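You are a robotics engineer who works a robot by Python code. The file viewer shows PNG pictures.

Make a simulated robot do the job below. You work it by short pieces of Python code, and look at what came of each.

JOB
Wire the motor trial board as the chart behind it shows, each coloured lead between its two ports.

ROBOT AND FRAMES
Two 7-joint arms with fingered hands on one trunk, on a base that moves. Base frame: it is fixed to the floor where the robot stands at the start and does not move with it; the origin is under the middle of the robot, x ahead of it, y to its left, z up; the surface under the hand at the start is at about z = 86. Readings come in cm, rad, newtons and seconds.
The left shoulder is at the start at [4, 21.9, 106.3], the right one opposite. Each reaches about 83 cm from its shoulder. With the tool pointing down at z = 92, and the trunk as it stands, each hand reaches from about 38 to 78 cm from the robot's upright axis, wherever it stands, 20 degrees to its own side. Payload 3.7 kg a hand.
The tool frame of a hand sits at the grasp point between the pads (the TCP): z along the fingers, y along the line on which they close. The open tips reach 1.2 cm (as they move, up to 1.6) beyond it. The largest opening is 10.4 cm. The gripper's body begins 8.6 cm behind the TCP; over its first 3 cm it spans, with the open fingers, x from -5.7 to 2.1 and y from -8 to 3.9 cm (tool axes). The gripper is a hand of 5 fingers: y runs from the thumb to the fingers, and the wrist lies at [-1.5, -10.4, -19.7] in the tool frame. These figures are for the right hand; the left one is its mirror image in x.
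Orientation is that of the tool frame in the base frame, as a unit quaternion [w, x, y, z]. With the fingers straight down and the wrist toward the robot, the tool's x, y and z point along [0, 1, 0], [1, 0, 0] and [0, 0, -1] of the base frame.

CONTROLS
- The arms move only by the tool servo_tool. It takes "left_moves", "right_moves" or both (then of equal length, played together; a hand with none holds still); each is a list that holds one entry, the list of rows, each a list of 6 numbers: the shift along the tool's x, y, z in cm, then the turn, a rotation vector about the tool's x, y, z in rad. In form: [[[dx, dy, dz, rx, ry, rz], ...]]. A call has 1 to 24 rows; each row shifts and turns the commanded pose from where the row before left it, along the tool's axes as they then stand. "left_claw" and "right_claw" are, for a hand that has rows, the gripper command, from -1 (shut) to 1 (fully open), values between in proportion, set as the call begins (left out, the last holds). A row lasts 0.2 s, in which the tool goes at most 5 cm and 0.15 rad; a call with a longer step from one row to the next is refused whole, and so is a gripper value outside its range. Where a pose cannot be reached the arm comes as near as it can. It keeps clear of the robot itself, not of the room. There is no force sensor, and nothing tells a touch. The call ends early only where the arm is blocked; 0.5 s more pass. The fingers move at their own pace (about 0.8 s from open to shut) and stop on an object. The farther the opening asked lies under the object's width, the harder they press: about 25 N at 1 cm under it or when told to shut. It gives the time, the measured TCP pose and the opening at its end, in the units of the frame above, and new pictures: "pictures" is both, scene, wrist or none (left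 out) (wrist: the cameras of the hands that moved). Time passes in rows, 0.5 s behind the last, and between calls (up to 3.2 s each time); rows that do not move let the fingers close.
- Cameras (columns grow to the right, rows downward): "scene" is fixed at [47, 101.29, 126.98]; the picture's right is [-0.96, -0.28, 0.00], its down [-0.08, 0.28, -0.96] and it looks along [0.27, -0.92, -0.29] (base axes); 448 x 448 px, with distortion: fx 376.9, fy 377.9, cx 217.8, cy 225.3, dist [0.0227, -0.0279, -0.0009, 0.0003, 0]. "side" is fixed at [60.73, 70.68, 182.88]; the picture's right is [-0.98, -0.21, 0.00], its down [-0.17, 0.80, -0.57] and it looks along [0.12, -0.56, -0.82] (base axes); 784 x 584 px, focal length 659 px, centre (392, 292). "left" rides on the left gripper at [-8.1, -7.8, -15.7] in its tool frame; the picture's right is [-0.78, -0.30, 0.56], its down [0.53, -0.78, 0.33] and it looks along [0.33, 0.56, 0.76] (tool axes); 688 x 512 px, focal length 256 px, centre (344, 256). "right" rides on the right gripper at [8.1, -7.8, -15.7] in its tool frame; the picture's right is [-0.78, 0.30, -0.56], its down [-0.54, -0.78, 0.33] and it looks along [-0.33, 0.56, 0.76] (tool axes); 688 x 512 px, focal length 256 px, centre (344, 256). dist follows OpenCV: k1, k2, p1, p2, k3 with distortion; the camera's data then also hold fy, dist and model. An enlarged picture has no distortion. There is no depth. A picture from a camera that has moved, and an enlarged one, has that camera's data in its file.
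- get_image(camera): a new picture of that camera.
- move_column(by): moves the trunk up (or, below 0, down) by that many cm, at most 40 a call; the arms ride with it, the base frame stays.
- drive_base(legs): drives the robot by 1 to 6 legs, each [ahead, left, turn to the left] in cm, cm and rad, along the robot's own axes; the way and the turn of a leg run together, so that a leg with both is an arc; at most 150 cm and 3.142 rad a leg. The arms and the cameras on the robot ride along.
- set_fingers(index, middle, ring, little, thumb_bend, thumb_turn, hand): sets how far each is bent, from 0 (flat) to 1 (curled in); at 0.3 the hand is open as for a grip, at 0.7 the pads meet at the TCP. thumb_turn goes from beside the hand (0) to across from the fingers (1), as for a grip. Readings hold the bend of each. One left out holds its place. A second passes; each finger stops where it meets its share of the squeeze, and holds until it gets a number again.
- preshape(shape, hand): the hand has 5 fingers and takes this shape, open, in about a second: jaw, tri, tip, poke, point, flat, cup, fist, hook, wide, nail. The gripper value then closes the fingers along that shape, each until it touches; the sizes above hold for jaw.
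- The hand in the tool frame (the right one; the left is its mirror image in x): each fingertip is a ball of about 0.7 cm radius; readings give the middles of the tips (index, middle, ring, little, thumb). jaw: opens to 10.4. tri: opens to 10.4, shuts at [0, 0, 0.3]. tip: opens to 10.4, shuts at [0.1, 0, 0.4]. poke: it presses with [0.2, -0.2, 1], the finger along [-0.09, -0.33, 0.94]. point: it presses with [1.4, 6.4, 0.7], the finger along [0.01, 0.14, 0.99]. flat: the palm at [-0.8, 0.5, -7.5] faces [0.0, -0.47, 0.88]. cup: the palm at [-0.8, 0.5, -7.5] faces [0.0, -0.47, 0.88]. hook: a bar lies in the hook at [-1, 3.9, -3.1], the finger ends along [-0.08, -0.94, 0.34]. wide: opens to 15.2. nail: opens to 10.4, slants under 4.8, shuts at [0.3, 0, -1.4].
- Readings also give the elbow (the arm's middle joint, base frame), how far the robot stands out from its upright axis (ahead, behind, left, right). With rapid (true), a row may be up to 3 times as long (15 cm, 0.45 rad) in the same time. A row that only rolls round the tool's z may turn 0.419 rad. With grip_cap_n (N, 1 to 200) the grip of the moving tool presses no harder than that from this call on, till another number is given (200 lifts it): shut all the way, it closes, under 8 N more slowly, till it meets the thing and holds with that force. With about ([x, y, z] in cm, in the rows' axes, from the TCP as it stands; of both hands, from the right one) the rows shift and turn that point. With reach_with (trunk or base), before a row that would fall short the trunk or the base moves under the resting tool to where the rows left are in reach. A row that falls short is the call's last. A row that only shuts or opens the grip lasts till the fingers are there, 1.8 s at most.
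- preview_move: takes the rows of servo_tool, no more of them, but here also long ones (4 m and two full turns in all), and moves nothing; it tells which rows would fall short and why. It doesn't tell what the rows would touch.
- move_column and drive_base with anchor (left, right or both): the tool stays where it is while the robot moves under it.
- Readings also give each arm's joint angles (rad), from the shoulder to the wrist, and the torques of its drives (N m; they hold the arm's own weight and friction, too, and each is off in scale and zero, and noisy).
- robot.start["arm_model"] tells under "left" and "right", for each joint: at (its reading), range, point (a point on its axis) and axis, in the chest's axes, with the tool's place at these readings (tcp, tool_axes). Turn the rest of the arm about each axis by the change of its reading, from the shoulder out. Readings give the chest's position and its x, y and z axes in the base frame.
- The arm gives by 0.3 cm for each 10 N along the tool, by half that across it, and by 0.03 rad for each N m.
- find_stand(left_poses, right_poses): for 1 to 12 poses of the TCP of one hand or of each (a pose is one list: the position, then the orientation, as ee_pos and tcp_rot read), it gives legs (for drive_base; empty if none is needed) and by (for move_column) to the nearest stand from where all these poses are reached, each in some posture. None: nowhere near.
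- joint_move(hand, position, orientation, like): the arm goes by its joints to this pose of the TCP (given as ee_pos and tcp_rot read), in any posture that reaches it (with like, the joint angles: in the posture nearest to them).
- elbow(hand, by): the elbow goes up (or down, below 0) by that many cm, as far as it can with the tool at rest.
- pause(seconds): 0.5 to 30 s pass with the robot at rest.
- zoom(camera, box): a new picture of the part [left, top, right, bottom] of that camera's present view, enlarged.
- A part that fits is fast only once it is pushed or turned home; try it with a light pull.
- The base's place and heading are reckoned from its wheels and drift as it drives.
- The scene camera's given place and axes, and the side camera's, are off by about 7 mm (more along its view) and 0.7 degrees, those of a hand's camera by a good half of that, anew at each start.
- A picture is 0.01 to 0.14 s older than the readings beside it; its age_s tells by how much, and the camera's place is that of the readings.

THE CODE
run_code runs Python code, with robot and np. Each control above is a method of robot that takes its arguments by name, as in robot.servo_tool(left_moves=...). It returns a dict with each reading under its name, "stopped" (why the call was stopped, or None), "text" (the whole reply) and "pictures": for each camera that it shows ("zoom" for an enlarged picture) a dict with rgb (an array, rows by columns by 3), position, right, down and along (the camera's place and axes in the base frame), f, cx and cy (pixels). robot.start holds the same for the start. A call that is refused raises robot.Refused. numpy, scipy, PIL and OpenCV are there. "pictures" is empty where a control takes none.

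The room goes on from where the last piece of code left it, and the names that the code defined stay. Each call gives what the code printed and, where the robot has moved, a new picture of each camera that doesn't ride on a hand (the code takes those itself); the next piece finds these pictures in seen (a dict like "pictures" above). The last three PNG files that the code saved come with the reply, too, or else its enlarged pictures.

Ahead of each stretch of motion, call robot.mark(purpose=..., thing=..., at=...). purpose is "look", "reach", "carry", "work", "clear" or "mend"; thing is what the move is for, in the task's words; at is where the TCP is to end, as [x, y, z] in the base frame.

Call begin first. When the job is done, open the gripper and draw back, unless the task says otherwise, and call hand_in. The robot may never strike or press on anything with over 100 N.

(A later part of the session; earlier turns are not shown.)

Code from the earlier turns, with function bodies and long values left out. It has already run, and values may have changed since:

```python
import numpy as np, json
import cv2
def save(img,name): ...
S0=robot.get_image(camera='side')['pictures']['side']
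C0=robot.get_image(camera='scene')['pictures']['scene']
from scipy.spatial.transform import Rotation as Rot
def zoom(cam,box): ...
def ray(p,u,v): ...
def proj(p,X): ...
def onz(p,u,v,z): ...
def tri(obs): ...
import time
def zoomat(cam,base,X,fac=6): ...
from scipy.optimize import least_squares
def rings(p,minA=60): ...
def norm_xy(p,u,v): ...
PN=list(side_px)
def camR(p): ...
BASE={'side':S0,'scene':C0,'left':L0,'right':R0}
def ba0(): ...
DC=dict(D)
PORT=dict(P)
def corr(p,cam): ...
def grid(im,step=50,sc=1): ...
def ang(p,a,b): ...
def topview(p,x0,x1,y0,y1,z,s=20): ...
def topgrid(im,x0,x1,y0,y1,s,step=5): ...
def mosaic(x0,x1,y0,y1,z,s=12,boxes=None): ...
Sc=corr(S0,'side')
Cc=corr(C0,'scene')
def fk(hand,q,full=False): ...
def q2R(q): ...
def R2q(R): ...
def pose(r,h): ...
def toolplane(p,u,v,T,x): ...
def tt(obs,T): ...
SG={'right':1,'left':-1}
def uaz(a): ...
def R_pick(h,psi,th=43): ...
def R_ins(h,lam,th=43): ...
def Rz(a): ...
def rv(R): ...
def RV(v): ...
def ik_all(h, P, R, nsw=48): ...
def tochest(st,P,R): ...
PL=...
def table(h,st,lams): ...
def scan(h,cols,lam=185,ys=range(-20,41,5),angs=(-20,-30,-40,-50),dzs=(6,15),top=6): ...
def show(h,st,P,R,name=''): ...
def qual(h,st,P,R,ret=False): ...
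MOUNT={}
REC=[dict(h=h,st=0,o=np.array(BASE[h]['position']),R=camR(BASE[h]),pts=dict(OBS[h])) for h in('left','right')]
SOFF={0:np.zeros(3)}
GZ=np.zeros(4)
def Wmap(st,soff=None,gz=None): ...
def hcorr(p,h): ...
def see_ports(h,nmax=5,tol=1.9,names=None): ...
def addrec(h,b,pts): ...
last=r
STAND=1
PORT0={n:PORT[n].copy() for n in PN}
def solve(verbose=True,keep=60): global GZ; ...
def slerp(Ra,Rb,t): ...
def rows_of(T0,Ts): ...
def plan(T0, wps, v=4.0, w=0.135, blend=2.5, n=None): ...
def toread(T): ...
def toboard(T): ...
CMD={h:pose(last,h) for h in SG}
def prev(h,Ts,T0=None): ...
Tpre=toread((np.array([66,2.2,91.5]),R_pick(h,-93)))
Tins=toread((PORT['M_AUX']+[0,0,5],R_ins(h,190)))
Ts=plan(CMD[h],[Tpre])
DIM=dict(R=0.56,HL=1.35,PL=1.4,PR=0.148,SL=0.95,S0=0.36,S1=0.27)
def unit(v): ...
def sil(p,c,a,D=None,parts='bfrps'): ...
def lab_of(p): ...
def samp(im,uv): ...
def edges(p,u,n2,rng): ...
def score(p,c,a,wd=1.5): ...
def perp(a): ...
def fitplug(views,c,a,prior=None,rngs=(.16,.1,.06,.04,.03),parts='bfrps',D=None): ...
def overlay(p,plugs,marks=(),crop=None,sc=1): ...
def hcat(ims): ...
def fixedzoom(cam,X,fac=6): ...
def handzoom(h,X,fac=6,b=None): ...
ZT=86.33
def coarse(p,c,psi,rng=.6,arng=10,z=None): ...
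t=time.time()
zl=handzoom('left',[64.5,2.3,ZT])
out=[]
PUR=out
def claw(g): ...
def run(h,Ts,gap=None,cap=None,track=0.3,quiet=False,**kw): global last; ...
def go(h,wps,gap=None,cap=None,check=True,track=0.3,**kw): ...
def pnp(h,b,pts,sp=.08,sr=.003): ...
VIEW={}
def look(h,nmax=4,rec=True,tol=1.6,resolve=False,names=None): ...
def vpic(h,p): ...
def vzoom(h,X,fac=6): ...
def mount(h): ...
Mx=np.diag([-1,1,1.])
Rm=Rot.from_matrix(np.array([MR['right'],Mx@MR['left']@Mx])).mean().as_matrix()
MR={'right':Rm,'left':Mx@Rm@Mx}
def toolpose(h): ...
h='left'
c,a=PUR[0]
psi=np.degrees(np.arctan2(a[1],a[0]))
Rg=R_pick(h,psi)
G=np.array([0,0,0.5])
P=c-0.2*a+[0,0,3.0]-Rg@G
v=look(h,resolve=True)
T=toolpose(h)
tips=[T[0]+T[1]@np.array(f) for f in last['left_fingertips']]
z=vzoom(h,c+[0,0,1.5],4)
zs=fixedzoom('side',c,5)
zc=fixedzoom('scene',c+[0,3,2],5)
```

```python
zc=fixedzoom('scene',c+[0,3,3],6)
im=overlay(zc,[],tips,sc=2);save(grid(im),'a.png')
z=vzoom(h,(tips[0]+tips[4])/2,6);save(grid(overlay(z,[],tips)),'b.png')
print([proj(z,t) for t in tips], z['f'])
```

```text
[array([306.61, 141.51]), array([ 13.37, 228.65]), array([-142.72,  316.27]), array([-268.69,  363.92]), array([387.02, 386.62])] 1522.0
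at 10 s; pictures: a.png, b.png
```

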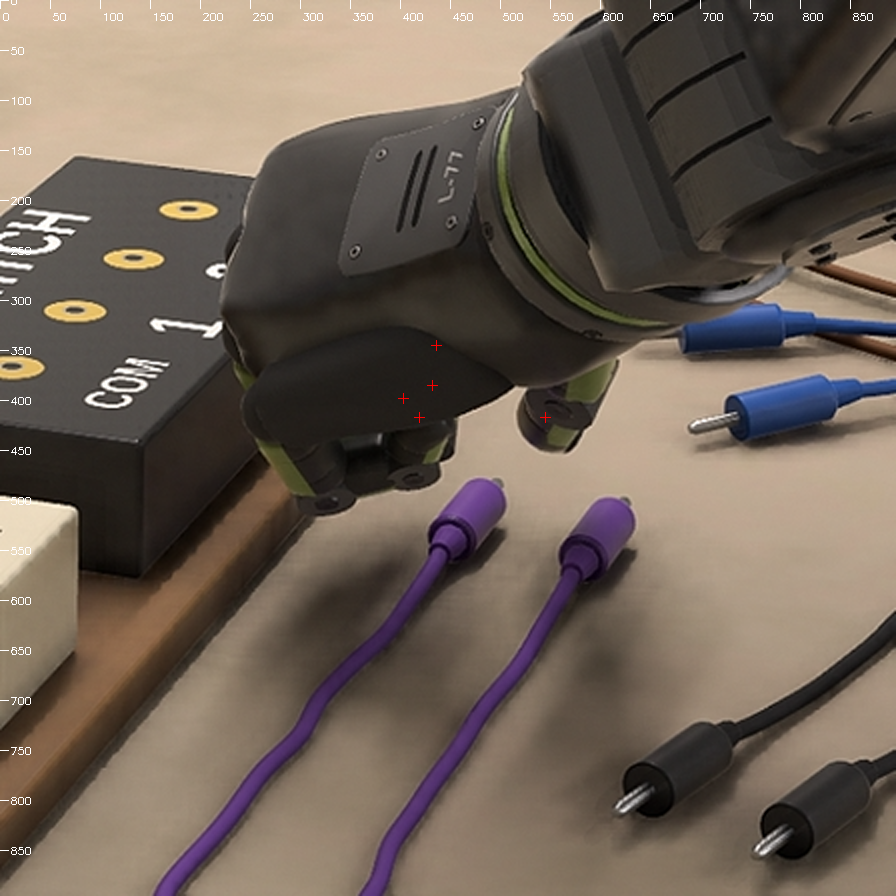

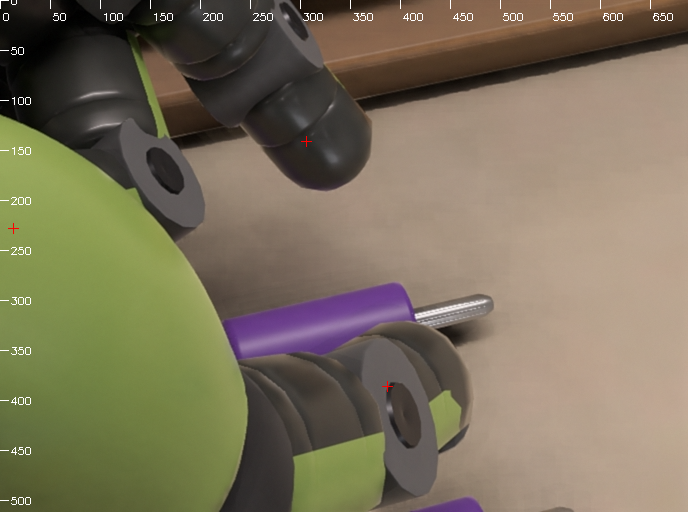

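```python
for n,uv in [('lPIP',(330,503)),('lDIP',(413,477)),('lPIP low',(320,516)),('lDIP low',(405,491))]:
    for x in (4.4,4.8,5.2):
        X=toolplane(zc,uv[0]/2,uv[1]/2,T,x);W=T[0]+T[1]@X;print(n,X,W,'above tip centre',(W[2]-tips[0][2]).round(2))
print(tips[0],tips[4])
print('thumb',tri([(z,408,387),(zc,552/2,418/2)]))
print('board edge',onz(Sc,349,484,87.0),onz(Sc,439,216,87.0))
zb=fixedzoom('scene',[73,53,87],6);zb2=fixedzoom('side',[73,53,87],6);save(hcat([grid(zb['rgb']),grid(zb2['rgb'])]),'a.png')
```

```text
lPIP [ 4.4   1.78 -2.78] [68.35  7.27 88.48] above tip centre -0.72
lPIP [ 4.8   1.51 -3.66] [68.15  8.18 88.85] above tip centre -0.35
lPIP [ 5.2   1.23 -4.54] [67.94  9.09 89.22] above tip centre 0.02
lDIP [ 4.4  -0.57 -4.82] [66.12  8.84 89.97] above tip centre 0.77
lDIP [ 4.8  -0.82 -5.68] [65.94  9.73 90.33] above tip centre 1.13
lDIP [ 5.2  -1.08 -6.54] [65.75 10.63 90.69] above tip centre 1.49
lPIP low [ 4.4   2.18 -1.98] [68.71  6.69 87.9 ] above tip centre -1.3
lPIP low [ 4.8   1.9  -2.87] [68.5   7.61 88.27] above tip centre -0.93
lPIP low [ 5.2   1.62 -3.76] [68.29  8.53 88.65] above tip centre -0.55
lDIP low [ 4.4  -0.24 -4.02] [66.41  8.27 89.39] above tip centre 0.19
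lDIP low [ 4.8  -0.49 -4.89] [66.22  9.17 89.75] above tip centre 0.55
lDIP low [ 5.2  -0.75 -5.75] [66.04 10.07 90.11] above tip centre 0.91
[67.83  1.9  89.2 ] [64.32  2.23 89.23]
thumb (array([64.24,  1.96, 89.14]), [0.02, 0.02])
board edge [73.57 41.09 87.  ] [ 69.43 -12.47  87.  ]
at 10 s; pictures: a.png
```

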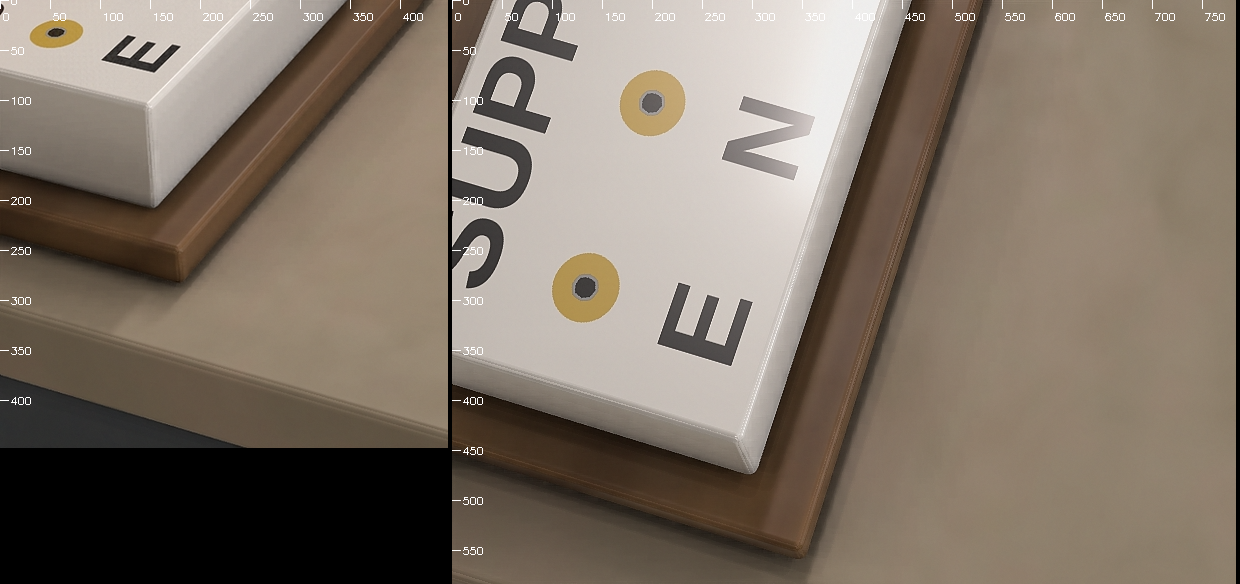

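```python
ZTAB=85.75
def rel_goal(h,Tnow,Tgoal):   # goal in the board frame as a step from the seen pose, put on the commanded pose
    C=toboard(CMD[h]);dR=Tgoal[1]@Tnow[1].T
    return C[0]+Tgoal[0]-Tnow[0],dR@C[1]
def tipmid(h): f=np.array(last[h+'_fingertips']);return (f[0]+f[4])/2
def blendpose(h,w=0.5):
    A=toolpose(h);B=toboard(pose(last,h));return A[0]*(1-w)+B[0]*w,slerp(A[1],B[1],w)
Tn=toolpose(h);Rg=R_pick(h,psi,42)
tgt=c-0.4*a;tgt[2]=86.5
Tg=(tgt-Rg@tipmid(h),Rg)
go(h,[rel_goal(h,Tn,Tg)],v=1.2,track=0)
print(last['left_fingertips'])
v=look(h);T=toolpose(h);print('tip mid',T[0]+T[1]@tipmid(h),'want',tgt)
z1=vzoom(h,c,6)
run(h,[CMD[h]],gap=0,cap=20,track=0)
print(last['left_fingertips'],last['left_bend'])
v=look(h,rec=False);z2=vzoom(h,c,6);T=toolpose(h);tips=[T[0]+T[1]@np.array(f) for f in last['left_fingertips']]
zc=fixedzoom('scene',c+[0,3,2],6)
save(hcat([overlay(z1,[PUR[0]]),overlay(z2,[PUR[0]],tips)]),'a.png');save(overlay(zc,[],sc=2),'b.png')
```

```text
at [65.97  3.03 87.16] err [-0.18 -0.04  0.21] [-0.29  0.01 -0.19] gap 1.96 q [0.496, 1.499, -1.19, 1.981, -0.155, -0.354, 2.573] chest z 121.11
[[-0.03, 1.68, 0.37], [0.99, -0.27, -4.68], [2.45, -0.7, -5.56], [3.59, -0.77, -6.2], [-0.13, -1.78, 0.27]]
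look left 12 shift [-0.06 -0.14 -0.23] [ 0.03  0.08 -0.21] rms 0.33
tip mid [66.08  2.38 86.71] want [66.16  2.38 86.5 ]
at [66.02  3.02 87.17] err [-0.13 -0.05  0.22] [-0.29  0.01 -0.19] gap 0.6 q [0.496, 1.497, -1.189, 1.981, -0.157, -0.354, 2.573] chest z 121.11
[[-0.16, 1.08, 0.51], [0.99, -0.27, -4.68], [2.45, -0.7, -5.56], [3.59, -0.77, -6.2], [-0.14, -1.18, 0.32]] [0.65, 0.93, 0.95, 0.96, 0.67, 1.0]
look left 12 shift [-0.05 -0.14 -0.24] [ 0.03  0.08 -0.22] rms 0.33
at 12 s; pictures: scene, side, a.png, b.png
```

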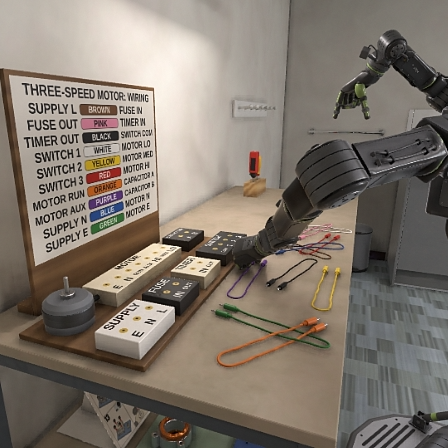

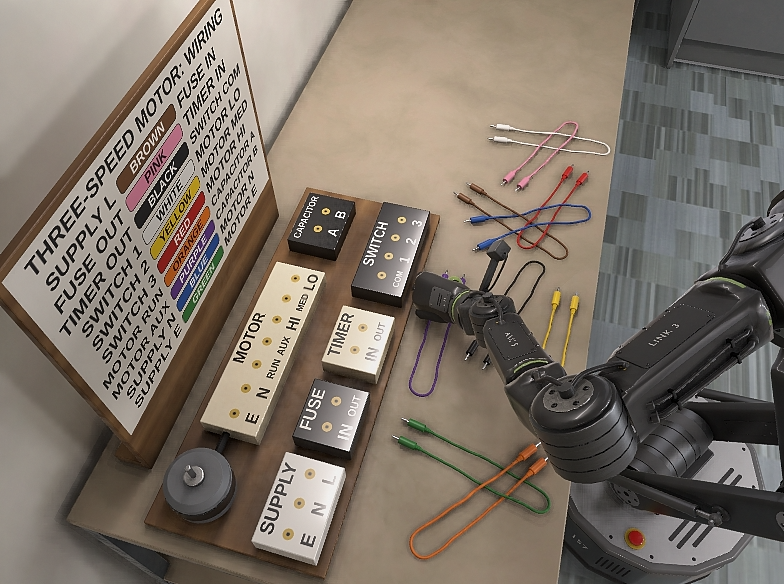

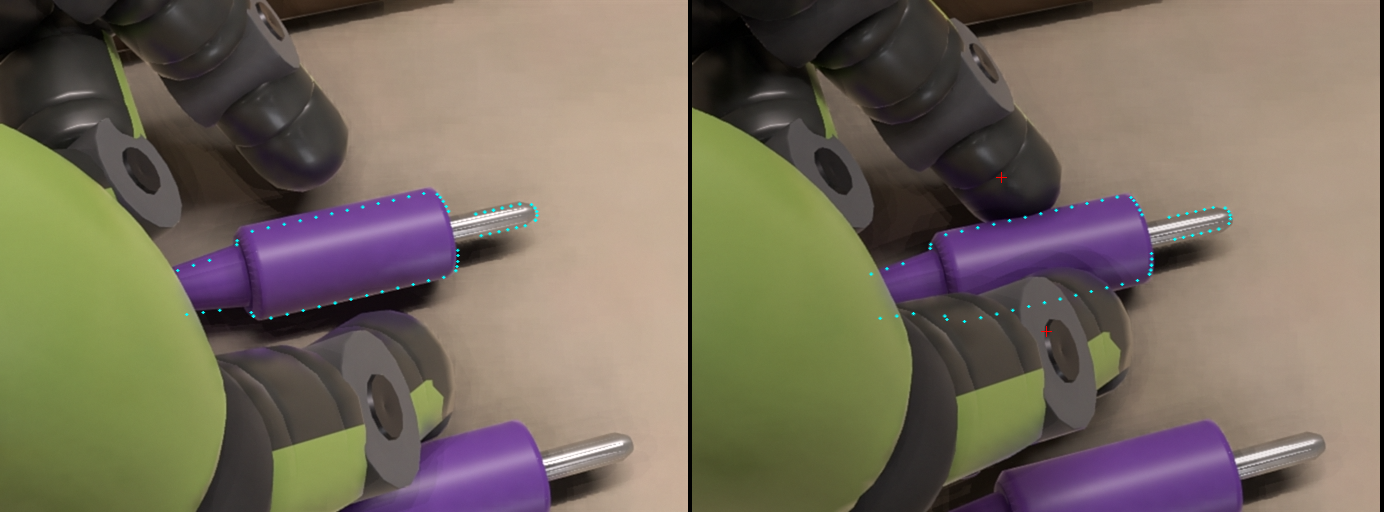

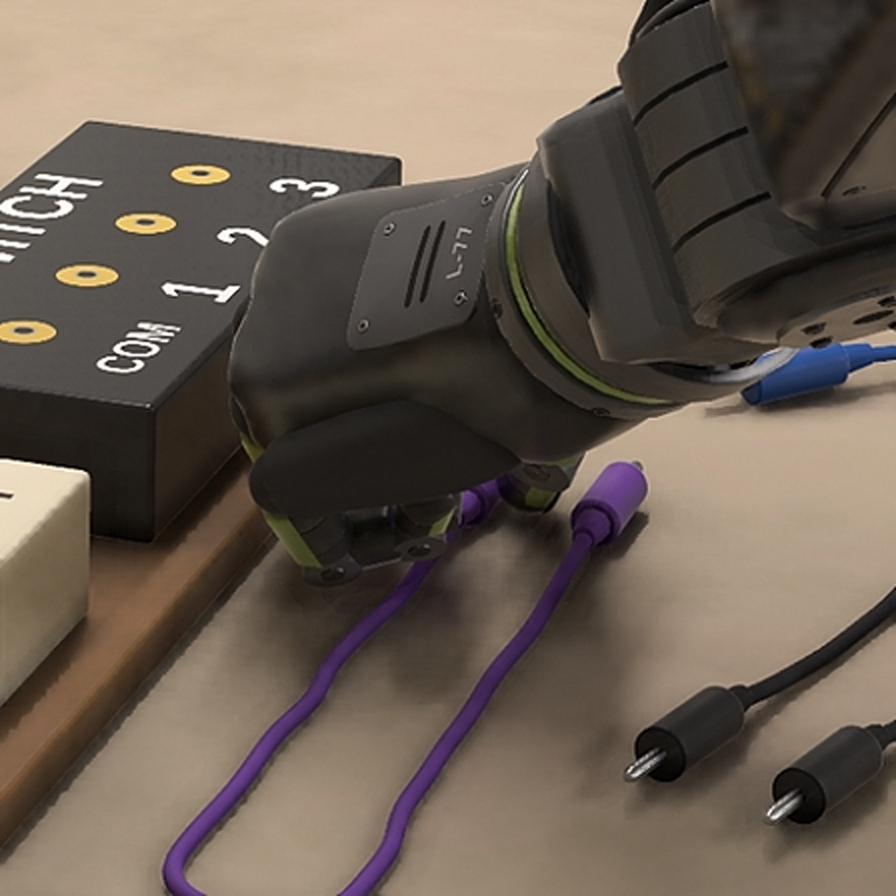

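```python
robot.mark(purpose='carry',thing='purple lead to MOTOR AUX',at=(PORT['M_AUX']+[0,0,2]).tolist())
C=toboard(CMD[h])
go(h,[(C[0]+[0,0,4],C[1])],v=1.1)
print(last['left_fingertips'],last['left_bend'])
v=look(h);T=toolpose(h);z2=vzoom(h,T[0],6)
cw=T[0]+T[1]@(np.array([0,0,0.4]))+0.4*a-[0,0,0.38]
zc=fixedzoom('scene',cw,6)
c1,a1,inl=fitplug([z2],cw,a,prior=lambda cc,aa:[(T[1].T@(cc-T[0]))[1]/0.1,(T[1].T@aa)[1]/0.05],rngs=(.3,.16,.1,.06,.04,.03))
print(T[1].T@(c1-T[0]),T[1].T@a1,inl)
save(hcat([overlay(z2,[(c1,a1)]),overlay(zc,[(c1,a1)])]),'a.png')
```

```text
at [66.01  3.09 90.99] err [-0.14  0.02  0.04] [-0.19  0.11 -0.14] gap 0.01 q [0.552, 1.578, -1.162, 2.063, 0.07, -0.363, 2.402] chest z 121.1
[[-0.27, 0.15, 0.29], [0.86, -0.26, -5.14], [2.47, -0.75, -6.01], [3.58, -0.74, -6.66], [0.5, -0.33, 0.12]] [0.71, 0.96, 0.98, 1.0, 0.7, 1.0]
look left 11 shift [ 0.07 -0.06 -0.17] [ 0.06  0.05 -0.1 ] rms 0.20
[ 0.09 -0.1   0.77] [-0.65 -0.01  0.76] [0.11]
at 14 s; pictures: scene, side, a.png
```

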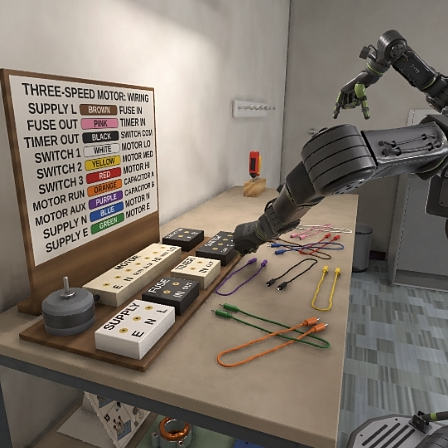

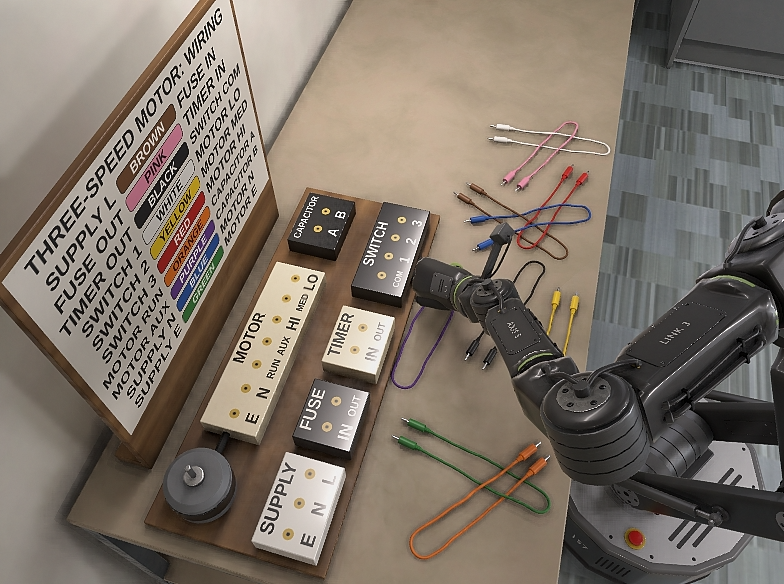

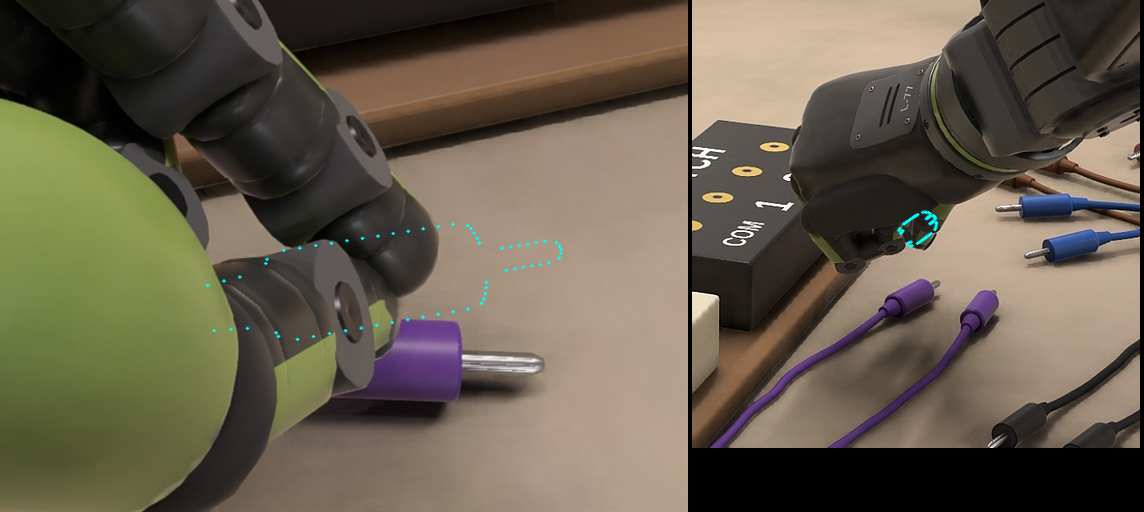

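```python
def tableprior(cc,aa): return [(cc[2]-86.31)/0.04,aa[2]/0.02]
def az(a): return float(np.degrees(np.arctan2(a[1],a[0])))
X=onz(z2,400,361,86.31);print(X,az(onz(z2,544,365,86.31)-X))
a0=unit(onz(z2,544,365,86.31)-X);c0=onz(z2,544,365,86.31)-2.75*a0
c,a,inl=fitplug([z2,zc],c0,a0,prior=tableprior,rngs=(.12,.06,.04,.03));print(c,az(a),inl)
save(hcat([overlay(z2,[(c,a)]),overlay(zc,[(c,a)])]),'a.png')
def R_grasp(h,a,th=42,roll=3.5):
    R=R_pick(h,az(a),th);ah=uaz(az(a))
    s=np.sign(np.cross(ah,R[:,1])[2])
    return RV(-s*ah*np.radians(roll))@R   # thumb side a little higher
Rg=R_grasp(h,a);print(Rg[:,1])
robot.mark(purpose='mend',thing='purple lead, first plug',at=[float(c[0]),float(c[1]),87])
TM={'left':np.array([-0.02,-0.08,0.35])}
tgt=c-0.45*a;tgt[2]=86.62
Tn=toolpose(h)
g1=rel_goal(h,Tn,(tgt+[0,0,3.0]-Rg@TM[h],Rg))
go(h,[g1],gap=2.1,n=3,track=0)
v=look(h);Tn=toolpose(h);print(last['left_fingertips'])
Tg=(tgt-Rg@tipmid(h),Rg)
go(h,[rel_goal(h,Tn,Tg)],v=1.2,track=0)
print(last['left_fingertips'])
v=look(h);T=toolpose(h);print('tip mid',T[0]+T[1]@tipmid(h),'want',tgt)
z1=vzoom(h,c,6)
run(h,[CMD[h]],gap=0,cap=5,track=0)
print(last['left_fingertips'],last['left_bend'])
v=look(h,rec=False);z2=vzoom(h,c,6);T=toolpose(h);tips=[T[0]+T[1]@np.array(f) for f in last['left_fingertips']]
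save(hcat([overlay(z1,[(c,a)]),overlay(z2,[(c,a)],tips)]),'b.png')
```

```text
[66.26  1.19 86.31] -110.18283989457902
[66.43  1.67 86.37] -109.37845460642092 [0.56 0.97]
[ 0.94 -0.33 -0.06]
at [66.58  2.73 90.07] err [-0.08  0.06  0.02] [ 0.09 -0.13  0.23] gap 2.12 q [0.672, 1.522, -1.21, 1.852, 1.632, -0.185, 0.721] chest z 121.1
look left 9 shift [ 0.01 -0.05 -0.18] [ 0.1   0.05 -0.09] rms 0.64
[[0.07, 1.68, 0.45], [0.91, -0.29, -4.68], [2.42, -0.76, -5.6], [3.67, -0.79, -6.26], [0.03, -1.94, 0.32]]
at [66.31  2.77 87.7 ] err [-0.3   0.17  0.5 ] [ 0.78 -2.22  0.48] gap 2.15 q [0.644, 1.48, -1.243, 1.805, 1.599, -0.119, 0.7] chest z 121.17
[[0.07, 1.68, 0.45], [0.91, -0.29, -4.68], [2.63, -0.8, -5.53], [3.67, -0.79, -6.26], [0.03, -1.94, 0.32]]
look left 10 shift [ 0.01 -0.14 -0.16] [ 0.02  0.13 -0.2 ] rms 2.29
tip mid [66.37  2.28 87.1 ] want [66.58  2.09 86.62]
at [66.45  2.83 87.63] err [-0.16  0.23  0.43] [ 0.72 -2.17  0.82] gap 0.27 q [0.644, 1.482, -1.25, 1.805, 1.583, -0.112, 0.719] chest z 121.17
[[-0.06, 0.76, 0.46], [0.89, -0.33, -4.88], [2.54, -0.82, -5.87], [3.54, -0.79, -6.39], [-0.14, -0.71, 0.31]] [0.69, 0.94, 0.97, 0.97, 0.69, 1.0]
look left 10 shift [ 0.02 -0.07 -0.2 ] [ 0.03  0.06 -0.1 ] rms 2.25
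at 18 s; pictures: scene, side, a.png, b.png
```

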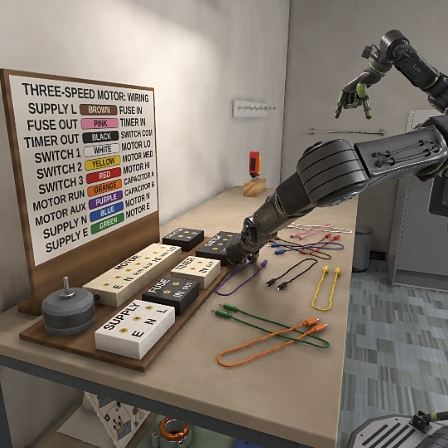

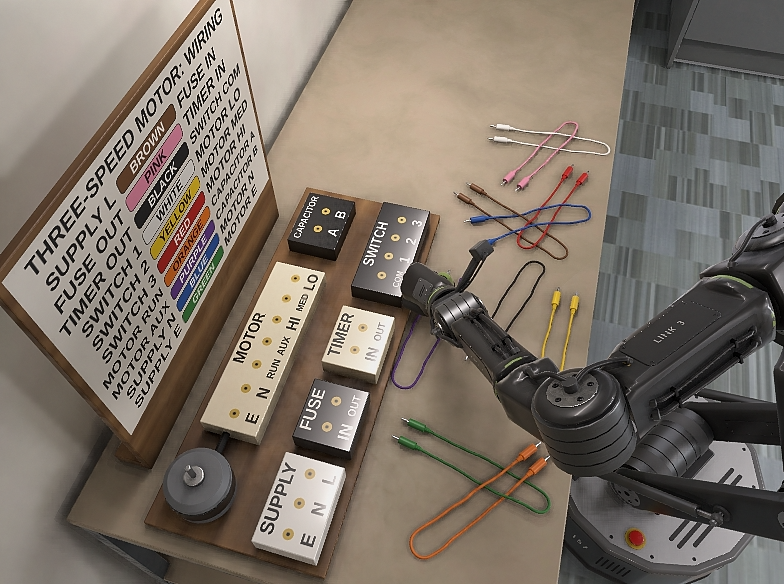

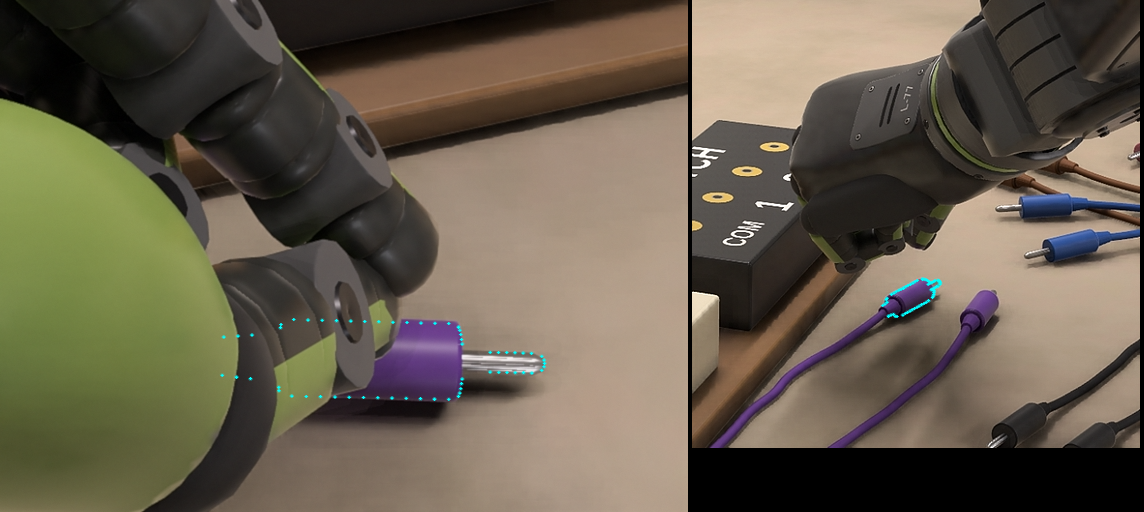

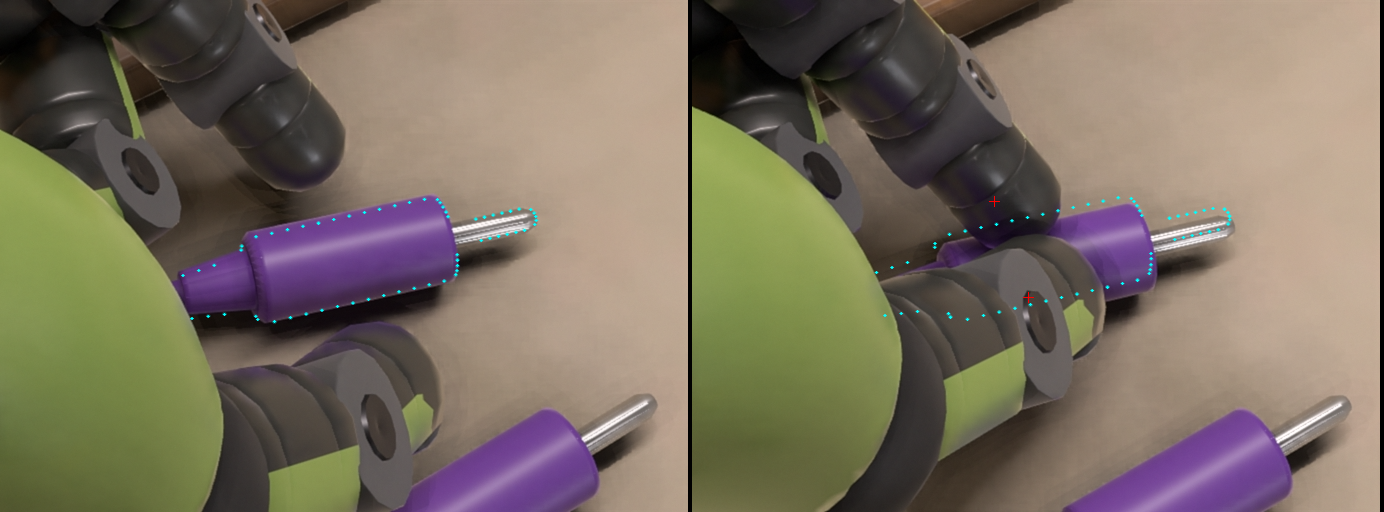

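```python
c2,a2,inl=fitplug([vzoom(h,PUR[1][0],6),zc],[62.85,2.35,86.31],uaz(-94),prior=tableprior,rngs=(.2,.12,.06,.04,.03));print(c2,az(a2),inl)
Rg=R_grasp(h,a2);tgt=c2-0.45*a2;tgt[2]=86.62
robot.mark(purpose='mend',thing='purple lead, first plug',at=[float(c2[0]),float(c2[1]),87])
C=toboard(CMD[h])
go(h,[(C[0]+[-0.5,0,3],C[1]),(tgt+[0,0,3.1]-Rg@TM[h],Rg)],gap=2.1,v=2,blend=1)
REC[:]=REC[:-1]
def check_board():
    out=[]
    for g in (['SUP_E','SUP_L'],['M_LO','M_HI'],['M_N','M_E'],['CAP_A','CAP_B']):
        z=fixedzoom('side',(PORT[g[0]]+PORT[g[1]])/2)
        for u,v,r in rings(z):
            X=onz(z,u,v,PORT['M_E'][2]);n=min(PN,key=lambda n:np.linalg.norm(PORT[n]-X));out.append((n,(X-PORT[n])[:2]))
    print(out)
check_board()
v=look(h,resolve=True)
out=None
for b in [[130,170,480,430],[130,324,480,584]]:
    t=topview(corr(zoom('side',b),'side'),65,105,-20,60,90.32,15)
    if out is None: out=t
    else:
        m=cv2.erode((t.sum(-1)>0).astype(np.uint8),np.ones((5,5)))>0; out[m]=t[m]
save(topgrid(out,65,105,-20,60,15),'a.png')
```

```text
[62.92  2.23 86.36] -96.0070207966307 [0.54 0.75]
at [62.9   3.19 90.08] err [-0.05 -0.03  0.1 ] [0.01 0.08 0.16] gap 2.05 q [-0.562, 1.127, 0.211, 2.115, 0.778, -0.585, 1.377] chest z 121.14
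[('SUP_N', array([0.01, 0.  ])), ('SUP_E', array([-0.,  0.])), ('M_LO', array([-0.01,  0.  ])), ('M_MED', array([-0.01,  0.  ])), ('M_HI', array([-0.01,  0.  ])), ('M_AUX', array([-0.,  0.])), ('M_RUN', array([-0.,  0.])), ('M_N', array([-0.,  0.])), ('M_E', array([-0.,  0.])), ('CAP_B', array([-0.,  0.])), ('CAP_A', array([-0., -0.]))]
rms 0.35 N 11
left [-0.05 -0.1  -0.11] [ 0.1  -0.16 -0.32] +- [0.12 0.1  0.2 ]
right [-0.15 -0.19 -0.17] [-0.01 -0.2   0.36] +- [0.13 0.14 0.19]
GZ -0.08 [ 0.    0.   -0.01] +- [0.15 0.   0.   0.  ] stand [ 0.28 -0.36] -0.29 last e [-0.03  0.02 -0.02] [ 0.03 -0.01  0.06]
look left 12 shift [-0.18 -0.04  0.07] [ 0.03 -0.02  0.06] rms 0.48
at 21 s; pictures: scene, side, a.png
```

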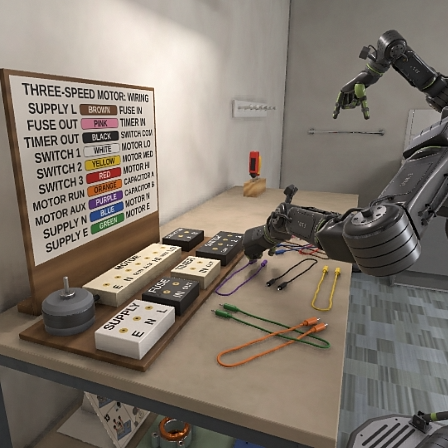

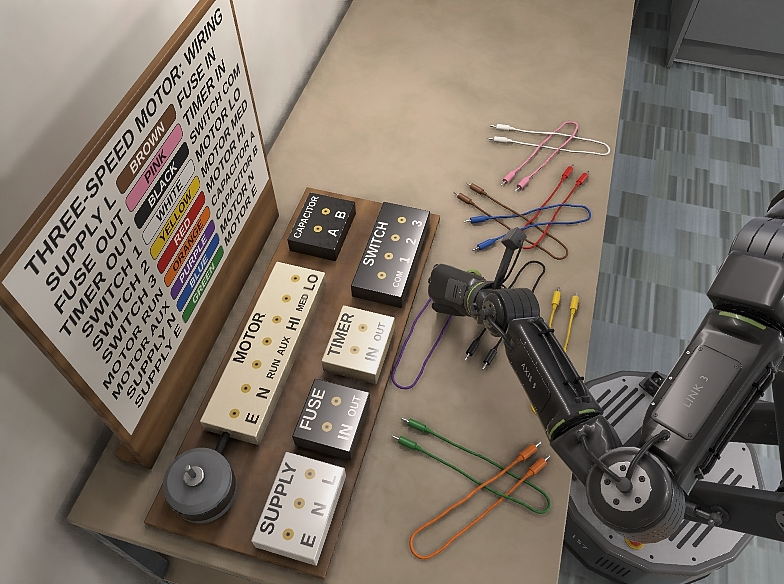

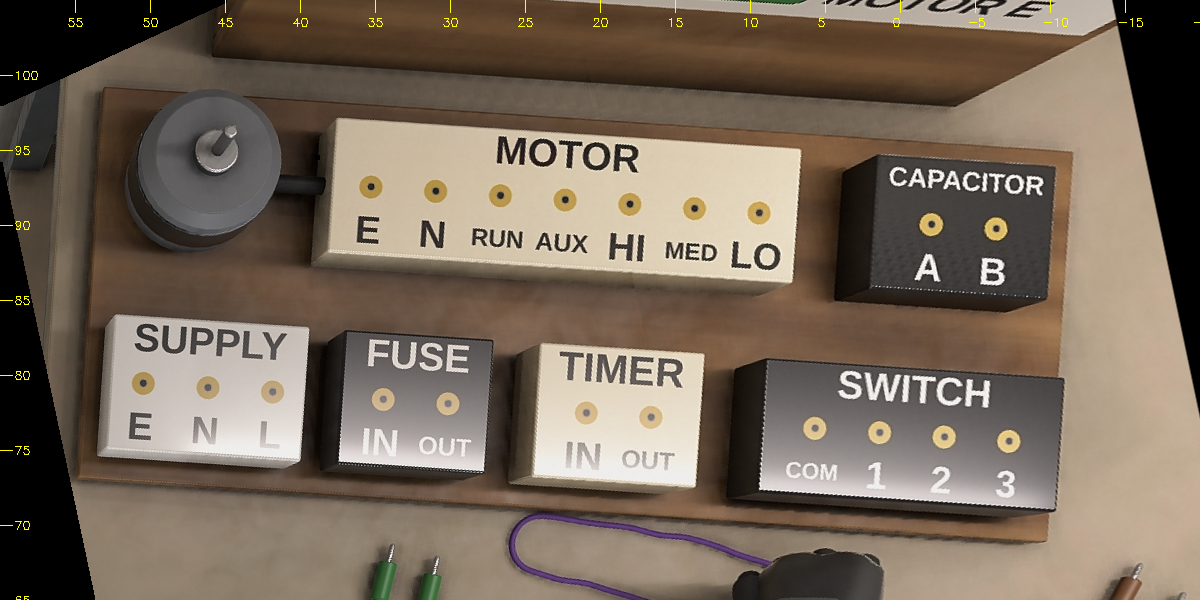

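```python
def rescale():
    global GZ,Sc,Cc
    s=1+GZ[3];cen=np.mean([PORT0[n] for n in PN],0)
    for n in PN: PORT0[n]=cen+(PORT0[n]-cen)*s;PORT[n]=PORT0[n].copy()
    for cam in('side','scene'):
        b=BASE[cam];o=corr(b,cam)['position'];o2=cen+(o-cen)*s;DC[cam]=np.r_[camR(b).T@(o2-b['position']),DC[cam][3:]]
    GZ=GZ.copy();GZ[3]=0;Sc=corr(S0,'side');Cc=corr(C0,'scene');return s
print(GZ)
EY=unit(PORT['M_E']-PORT['M_LO']);EX=np.cross(EY,[0,0,1.]);ZB=PORT['M_E'][2]
BOX=[]
for a_,b_,e in [('SUP_L','SUP_E',2.2),('FUSE_OUT','FUSE_IN',2.8),('TIM_OUT','TIM_IN',3.3),('SW_3','SW_COM',3.4),('M_LO','M_E',2.6),('CAP_B','CAP_A',3.8)]:
    m=(PORT[a_]+PORT[b_])/2;BOX.append((a_,m-[0,0,2.5],np.array([4.55,np.linalg.norm(PORT[a_]-PORT[b_])/2+e,2.5])))
BOX.append(('board',np.array([84.9,20.5,86.3]),np.array([13.4,33.2,0.75])))
BOX.append(('chart',np.array([104.2,18,110.]),np.array([3,28,25.])))
BOX.append(('motor',np.array([93.8,46.3,91.]),np.array([4.8,4.8,4.6])))
BOX.append(('table',np.array([75,-30,80.75]),np.array([32.2,90,5])))
def spheres(h,gap=2.0,shape='tip'):
    g=gap/2+0.8;dz=0
    S=[('iMCP',.9,3.05,-7.8,1.2),('iP',.7,3.0,-5.7,1.0),('iPIP',.5,2.5+.35*(g-1.2),-3.6,.95),('iDIP',.2,g+.85,-1.1,.85),('itip',0,g-.1,.4,.7),
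       ('mMCP',-1,3.4,-8,1.2),('mPIP',-1.1,3,-3.6,.9),('mDIP',-1,.5,-2.8,.9),('rMCP',-2.9,3.3,-8.1,1.2),('rPIP',-2.8,2.4,-3.9,.9),('rDIP',-2.6,0,-3.8,.85),
       ('lMCP',-4.6,2.4,-8.06,1.2),('lPIP',-4.4,1.4,-4.45,.85),('lDIP',-4,-.7,-4.7,.8),
       ('tB',0,-3.2,-8.3,1.7),('tB2',0,-3.1,-6.4,1.7),('tMCP',0,-2.7-.3*(g-1.2),-4.6,1.3),('tIP',0,-g-.8,-1.7,1.0),('ttip',0,-g-.1,.32,.82),
       ('palm',0,.8,-9.5,2.1),('palm',-3.6,.8,-9.5,2.1),('palm',0,-2.5,-12,2.3),('palm',-3.4,-2.5,-12,2.3),('flange',-1.5,-6.3,-14.3,4),('wrist',-1.5,-10.4,-19.7,6),('cam',8.6,-8.7,-16.9,2.3),('brk',5,-8.7,-16.9,1)]
    return [s[0] for s in S],np.array([[s[1]*SG[h],s[2],s[3]] for s in S]),np.array([s[4] for s in S])
PLUGGED=[]
def clear(h,T,gap=2.0,skip=('itip','ttip'),k=4,excl=None):
    N,X,r=spheres(h,gap);W=T[0]+X@T[1].T;out=[]
    for nm,m,hs in BOX:
        q=np.abs((W-m)@np.stack([EX,EY,[0,0,1.]],1))-hs;d=np.linalg.norm(np.maximum(q,0),axis=1)+np.minimum(q.max(1),0)-r
        out+=[(round(float(d[i]),2),N[i],nm) for i in range(len(N)) if not(N[i] in skip and nm=='table')]
    for n in PLUGGED:
        if n==excl: continue
        for z0,z1,rr in((0,2.7,.56),(2.7,4.2,.33)):
            q=W-PORT[n];q[:,2]-=np.clip(q[:,2],z0,z1-rr*.6);d=np.linalg.norm(q,axis=1)-r-rr
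            out+=[(round(float(d[i]),2),N[i],'plug '+n) for i in range(len(N))]
    return sorted(out)[:k]
print('failed pose',clear(h,(np.array([66.6,2.3,86.9]),R_grasp(h,uaz(-109.4)))))
z1=vzoom(h,c2,6);c2,a2,inl=fitplug([z1,fixedzoom('scene',c2)],c2,a2,prior=tableprior,rngs=(.15,.06,.04,.03));print(c2,az(a2),inl)
Rg=R_grasp(h,a2);tgt=c2-0.45*a2;tgt[2]=86.6;Tg=(tgt-Rg@tipmid(h),Rg);print(clear(h,Tg))
Tn=toolpose(h)
go(h,[rel_goal(h,Tn,Tg)],v=1.2,track=0)
print(last['left_fingertips'])
v=look(h);T=toolpose(h);print('tip mid',T[0]+T[1]@tipmid(h),'want',tgt,'tips',[T[0]+T[1]@np.array(last['left_fingertips'][i]) for i in(0,4)])
z1=vzoom(h,c2,6)
save(overlay(z1,[(c2,a2)]),'b.png')
```

```text
[-0.08  0.    0.   -0.01]
failed pose [(-0.8, 'lMCP', 'SW_3'), (-0.75, 'rMCP', 'SW_3'), (-0.24, 'lPIP', 'board'), (-0.17, 'rPIP', 'board')]
[62.98  2.21 86.3 ] -96.32871329955668 [0.57 0.79]
[(0.61, 'lPIP', 'table'), (1.12, 'iDIP', 'table'), (1.16, 'rPIP', 'table'), (1.24, 'lDIP', 'table')]
at [63.1   3.23 87.3 ] err [ 0.05 -0.04  0.32] [-0.16 -0.18  0.41] gap 2.11 q [-0.501, 1.08, 0.105, 2.047, 0.737, -0.529, 1.34] chest z 121.1
[[-0.19, 1.6, 0.38], [0.82, -0.39, -4.74], [2.5, -0.61, -5.48], [3.62, -0.77, -6.18], [0.06, -1.85, 0.35]]
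look left 12 shift [-0.17 -0.03 -0.  ] [-0.11  0.1   0.01] rms 0.45
tip mid [63.    2.52 86.87] want [63.03  2.66 86.6 ] tips [array([64.71,  2.23, 86.84]), array([61.3 ,  2.81, 86.89])]
at 22 s; pictures: scene, side, b.png
```

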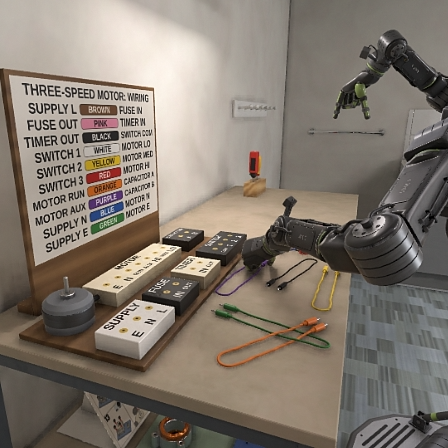

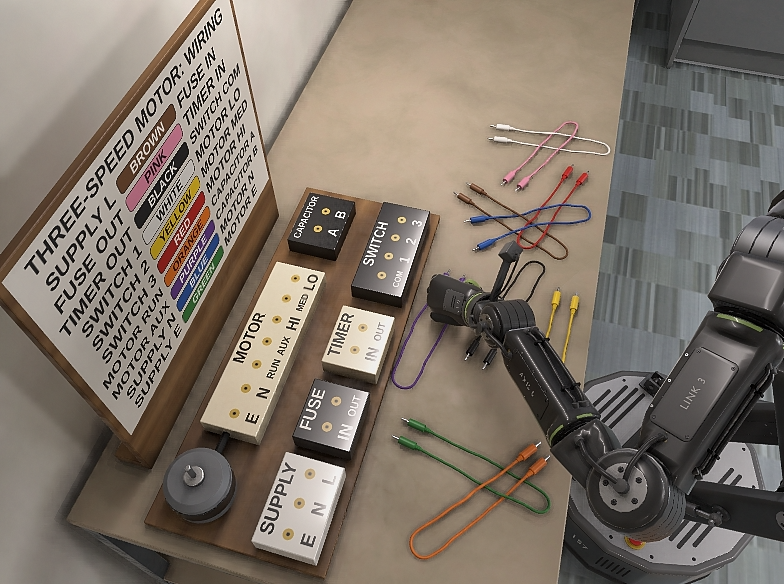

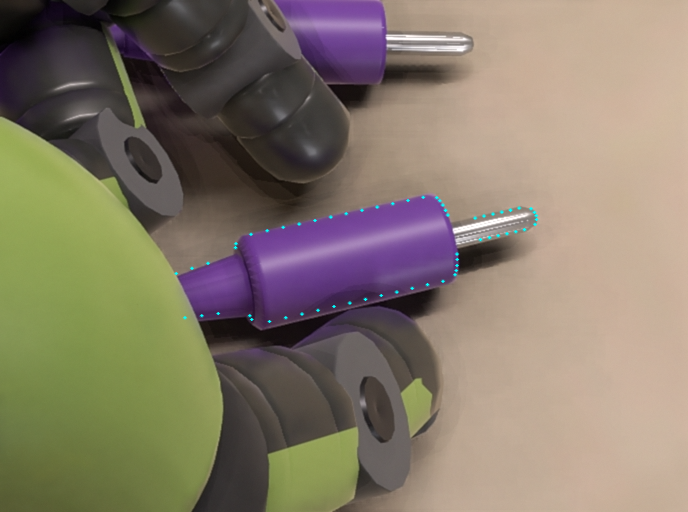

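```python
tips=[T[0]+T[1]@np.array(f) for f in last['left_fingertips']]
zc=fixedzoom('scene',c2+[0,2,1],6);zs=fixedzoom('side',c2,6)
save(grid(overlay(zc,[],[tips[0],tips[4]],sc=2)),'a.png');save(grid(overlay(zs,[],[tips[0],tips[4]])),'b.png')
print(last['left_joint torques'])
```

```text
[2.46, 8.36, 4.24, 1.5, -0.14, 0.0, -0.24]
at 22 s; pictures: a.png, b.png
```

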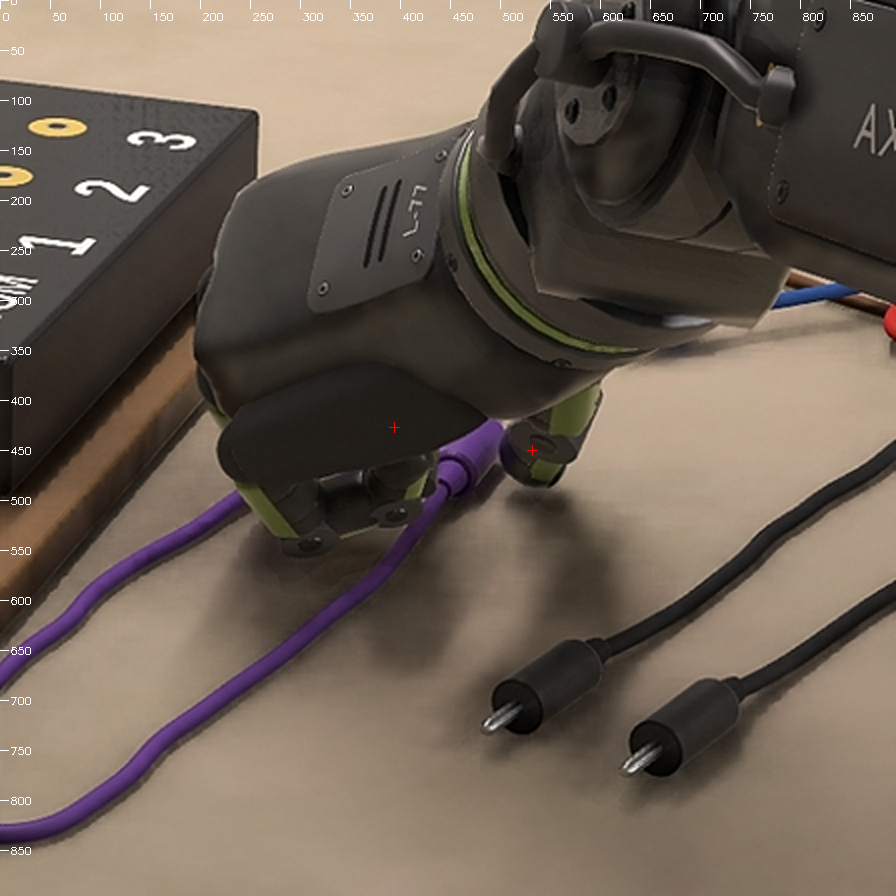

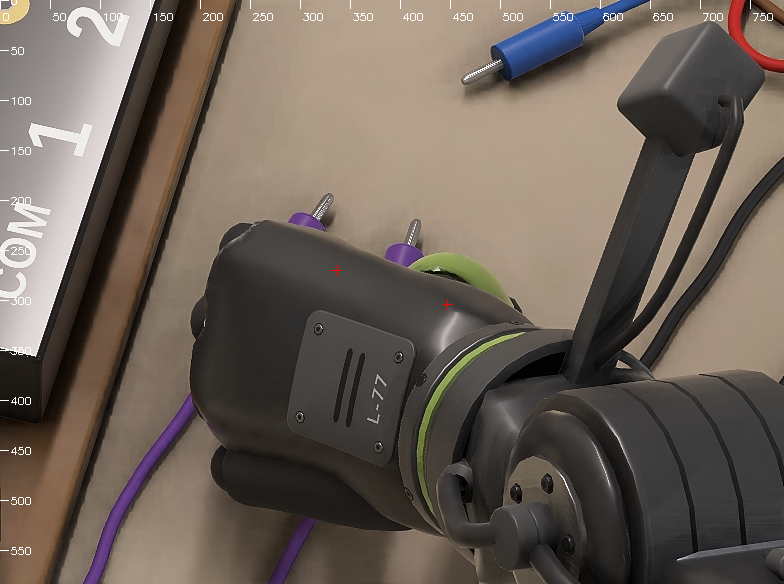

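```python
run(h,[CMD[h]],gap=0,cap=5,track=0)
print(last['left_fingertips'],last['left_bend'])
v=look(h,rec=False);z1=vzoom(h,c2,6)
C=toboard(CMD[h])
go(h,[(C[0]+[0,0,4],C[1])],v=0.9)
print(last['left_fingertips'],last['left_bend'])
v=look(h);T=toolpose(h);z2=vzoom(h,T[0],6);zc=fixedzoom('scene',T[0],6)
save(hcat([overlay(z1,[(c2,a2)]),z2['rgb']]),'a.png');save(overlay(zc,[],sc=2),'b.png')
```

```text
at [63.06  3.22 87.26] err [ 0.01 -0.05  0.28] [ 0.07 -0.32 -0.16] gap 0.74 q [-0.501, 1.087, 0.103, 2.047, 0.742, -0.524, 1.335] chest z 121.1
[[-0.02, 0.98, 0.42], [0.77, -0.34, -5.24], [2.52, -0.7, -6.02], [3.6, -0.85, -6.57], [-0.02, -1.09, 0.33]] [0.67, 0.96, 0.98, 0.99, 0.67, 1.0]
look left 12 shift [-0.17 -0.04 -0.01] [-0.1   0.1   0.02] rms 0.44
at [63.02  3.18 90.91] err [-0.03 -0.09 -0.07] [ 0.27 -0.   -0.2 ] gap 0.61 q [-0.576, 1.147, 0.243, 2.124, 0.813, -0.592, 1.361] chest z 121.21
[[-0.02, 0.98, 0.42], [0.82, -0.34, -5.45], [2.51, -0.47, -6.19], [3.58, -0.66, -6.79], [-0.02, -1.09, 0.33]] [0.66, 0.98, 1.0, 1.0, 0.67, 1.0]
look left 12 shift [-0.09 -0.12  0.13] [-0.06  0.   -0.04] rms 0.50
at 25 s; pictures: scene, side, a.png, b.png
```

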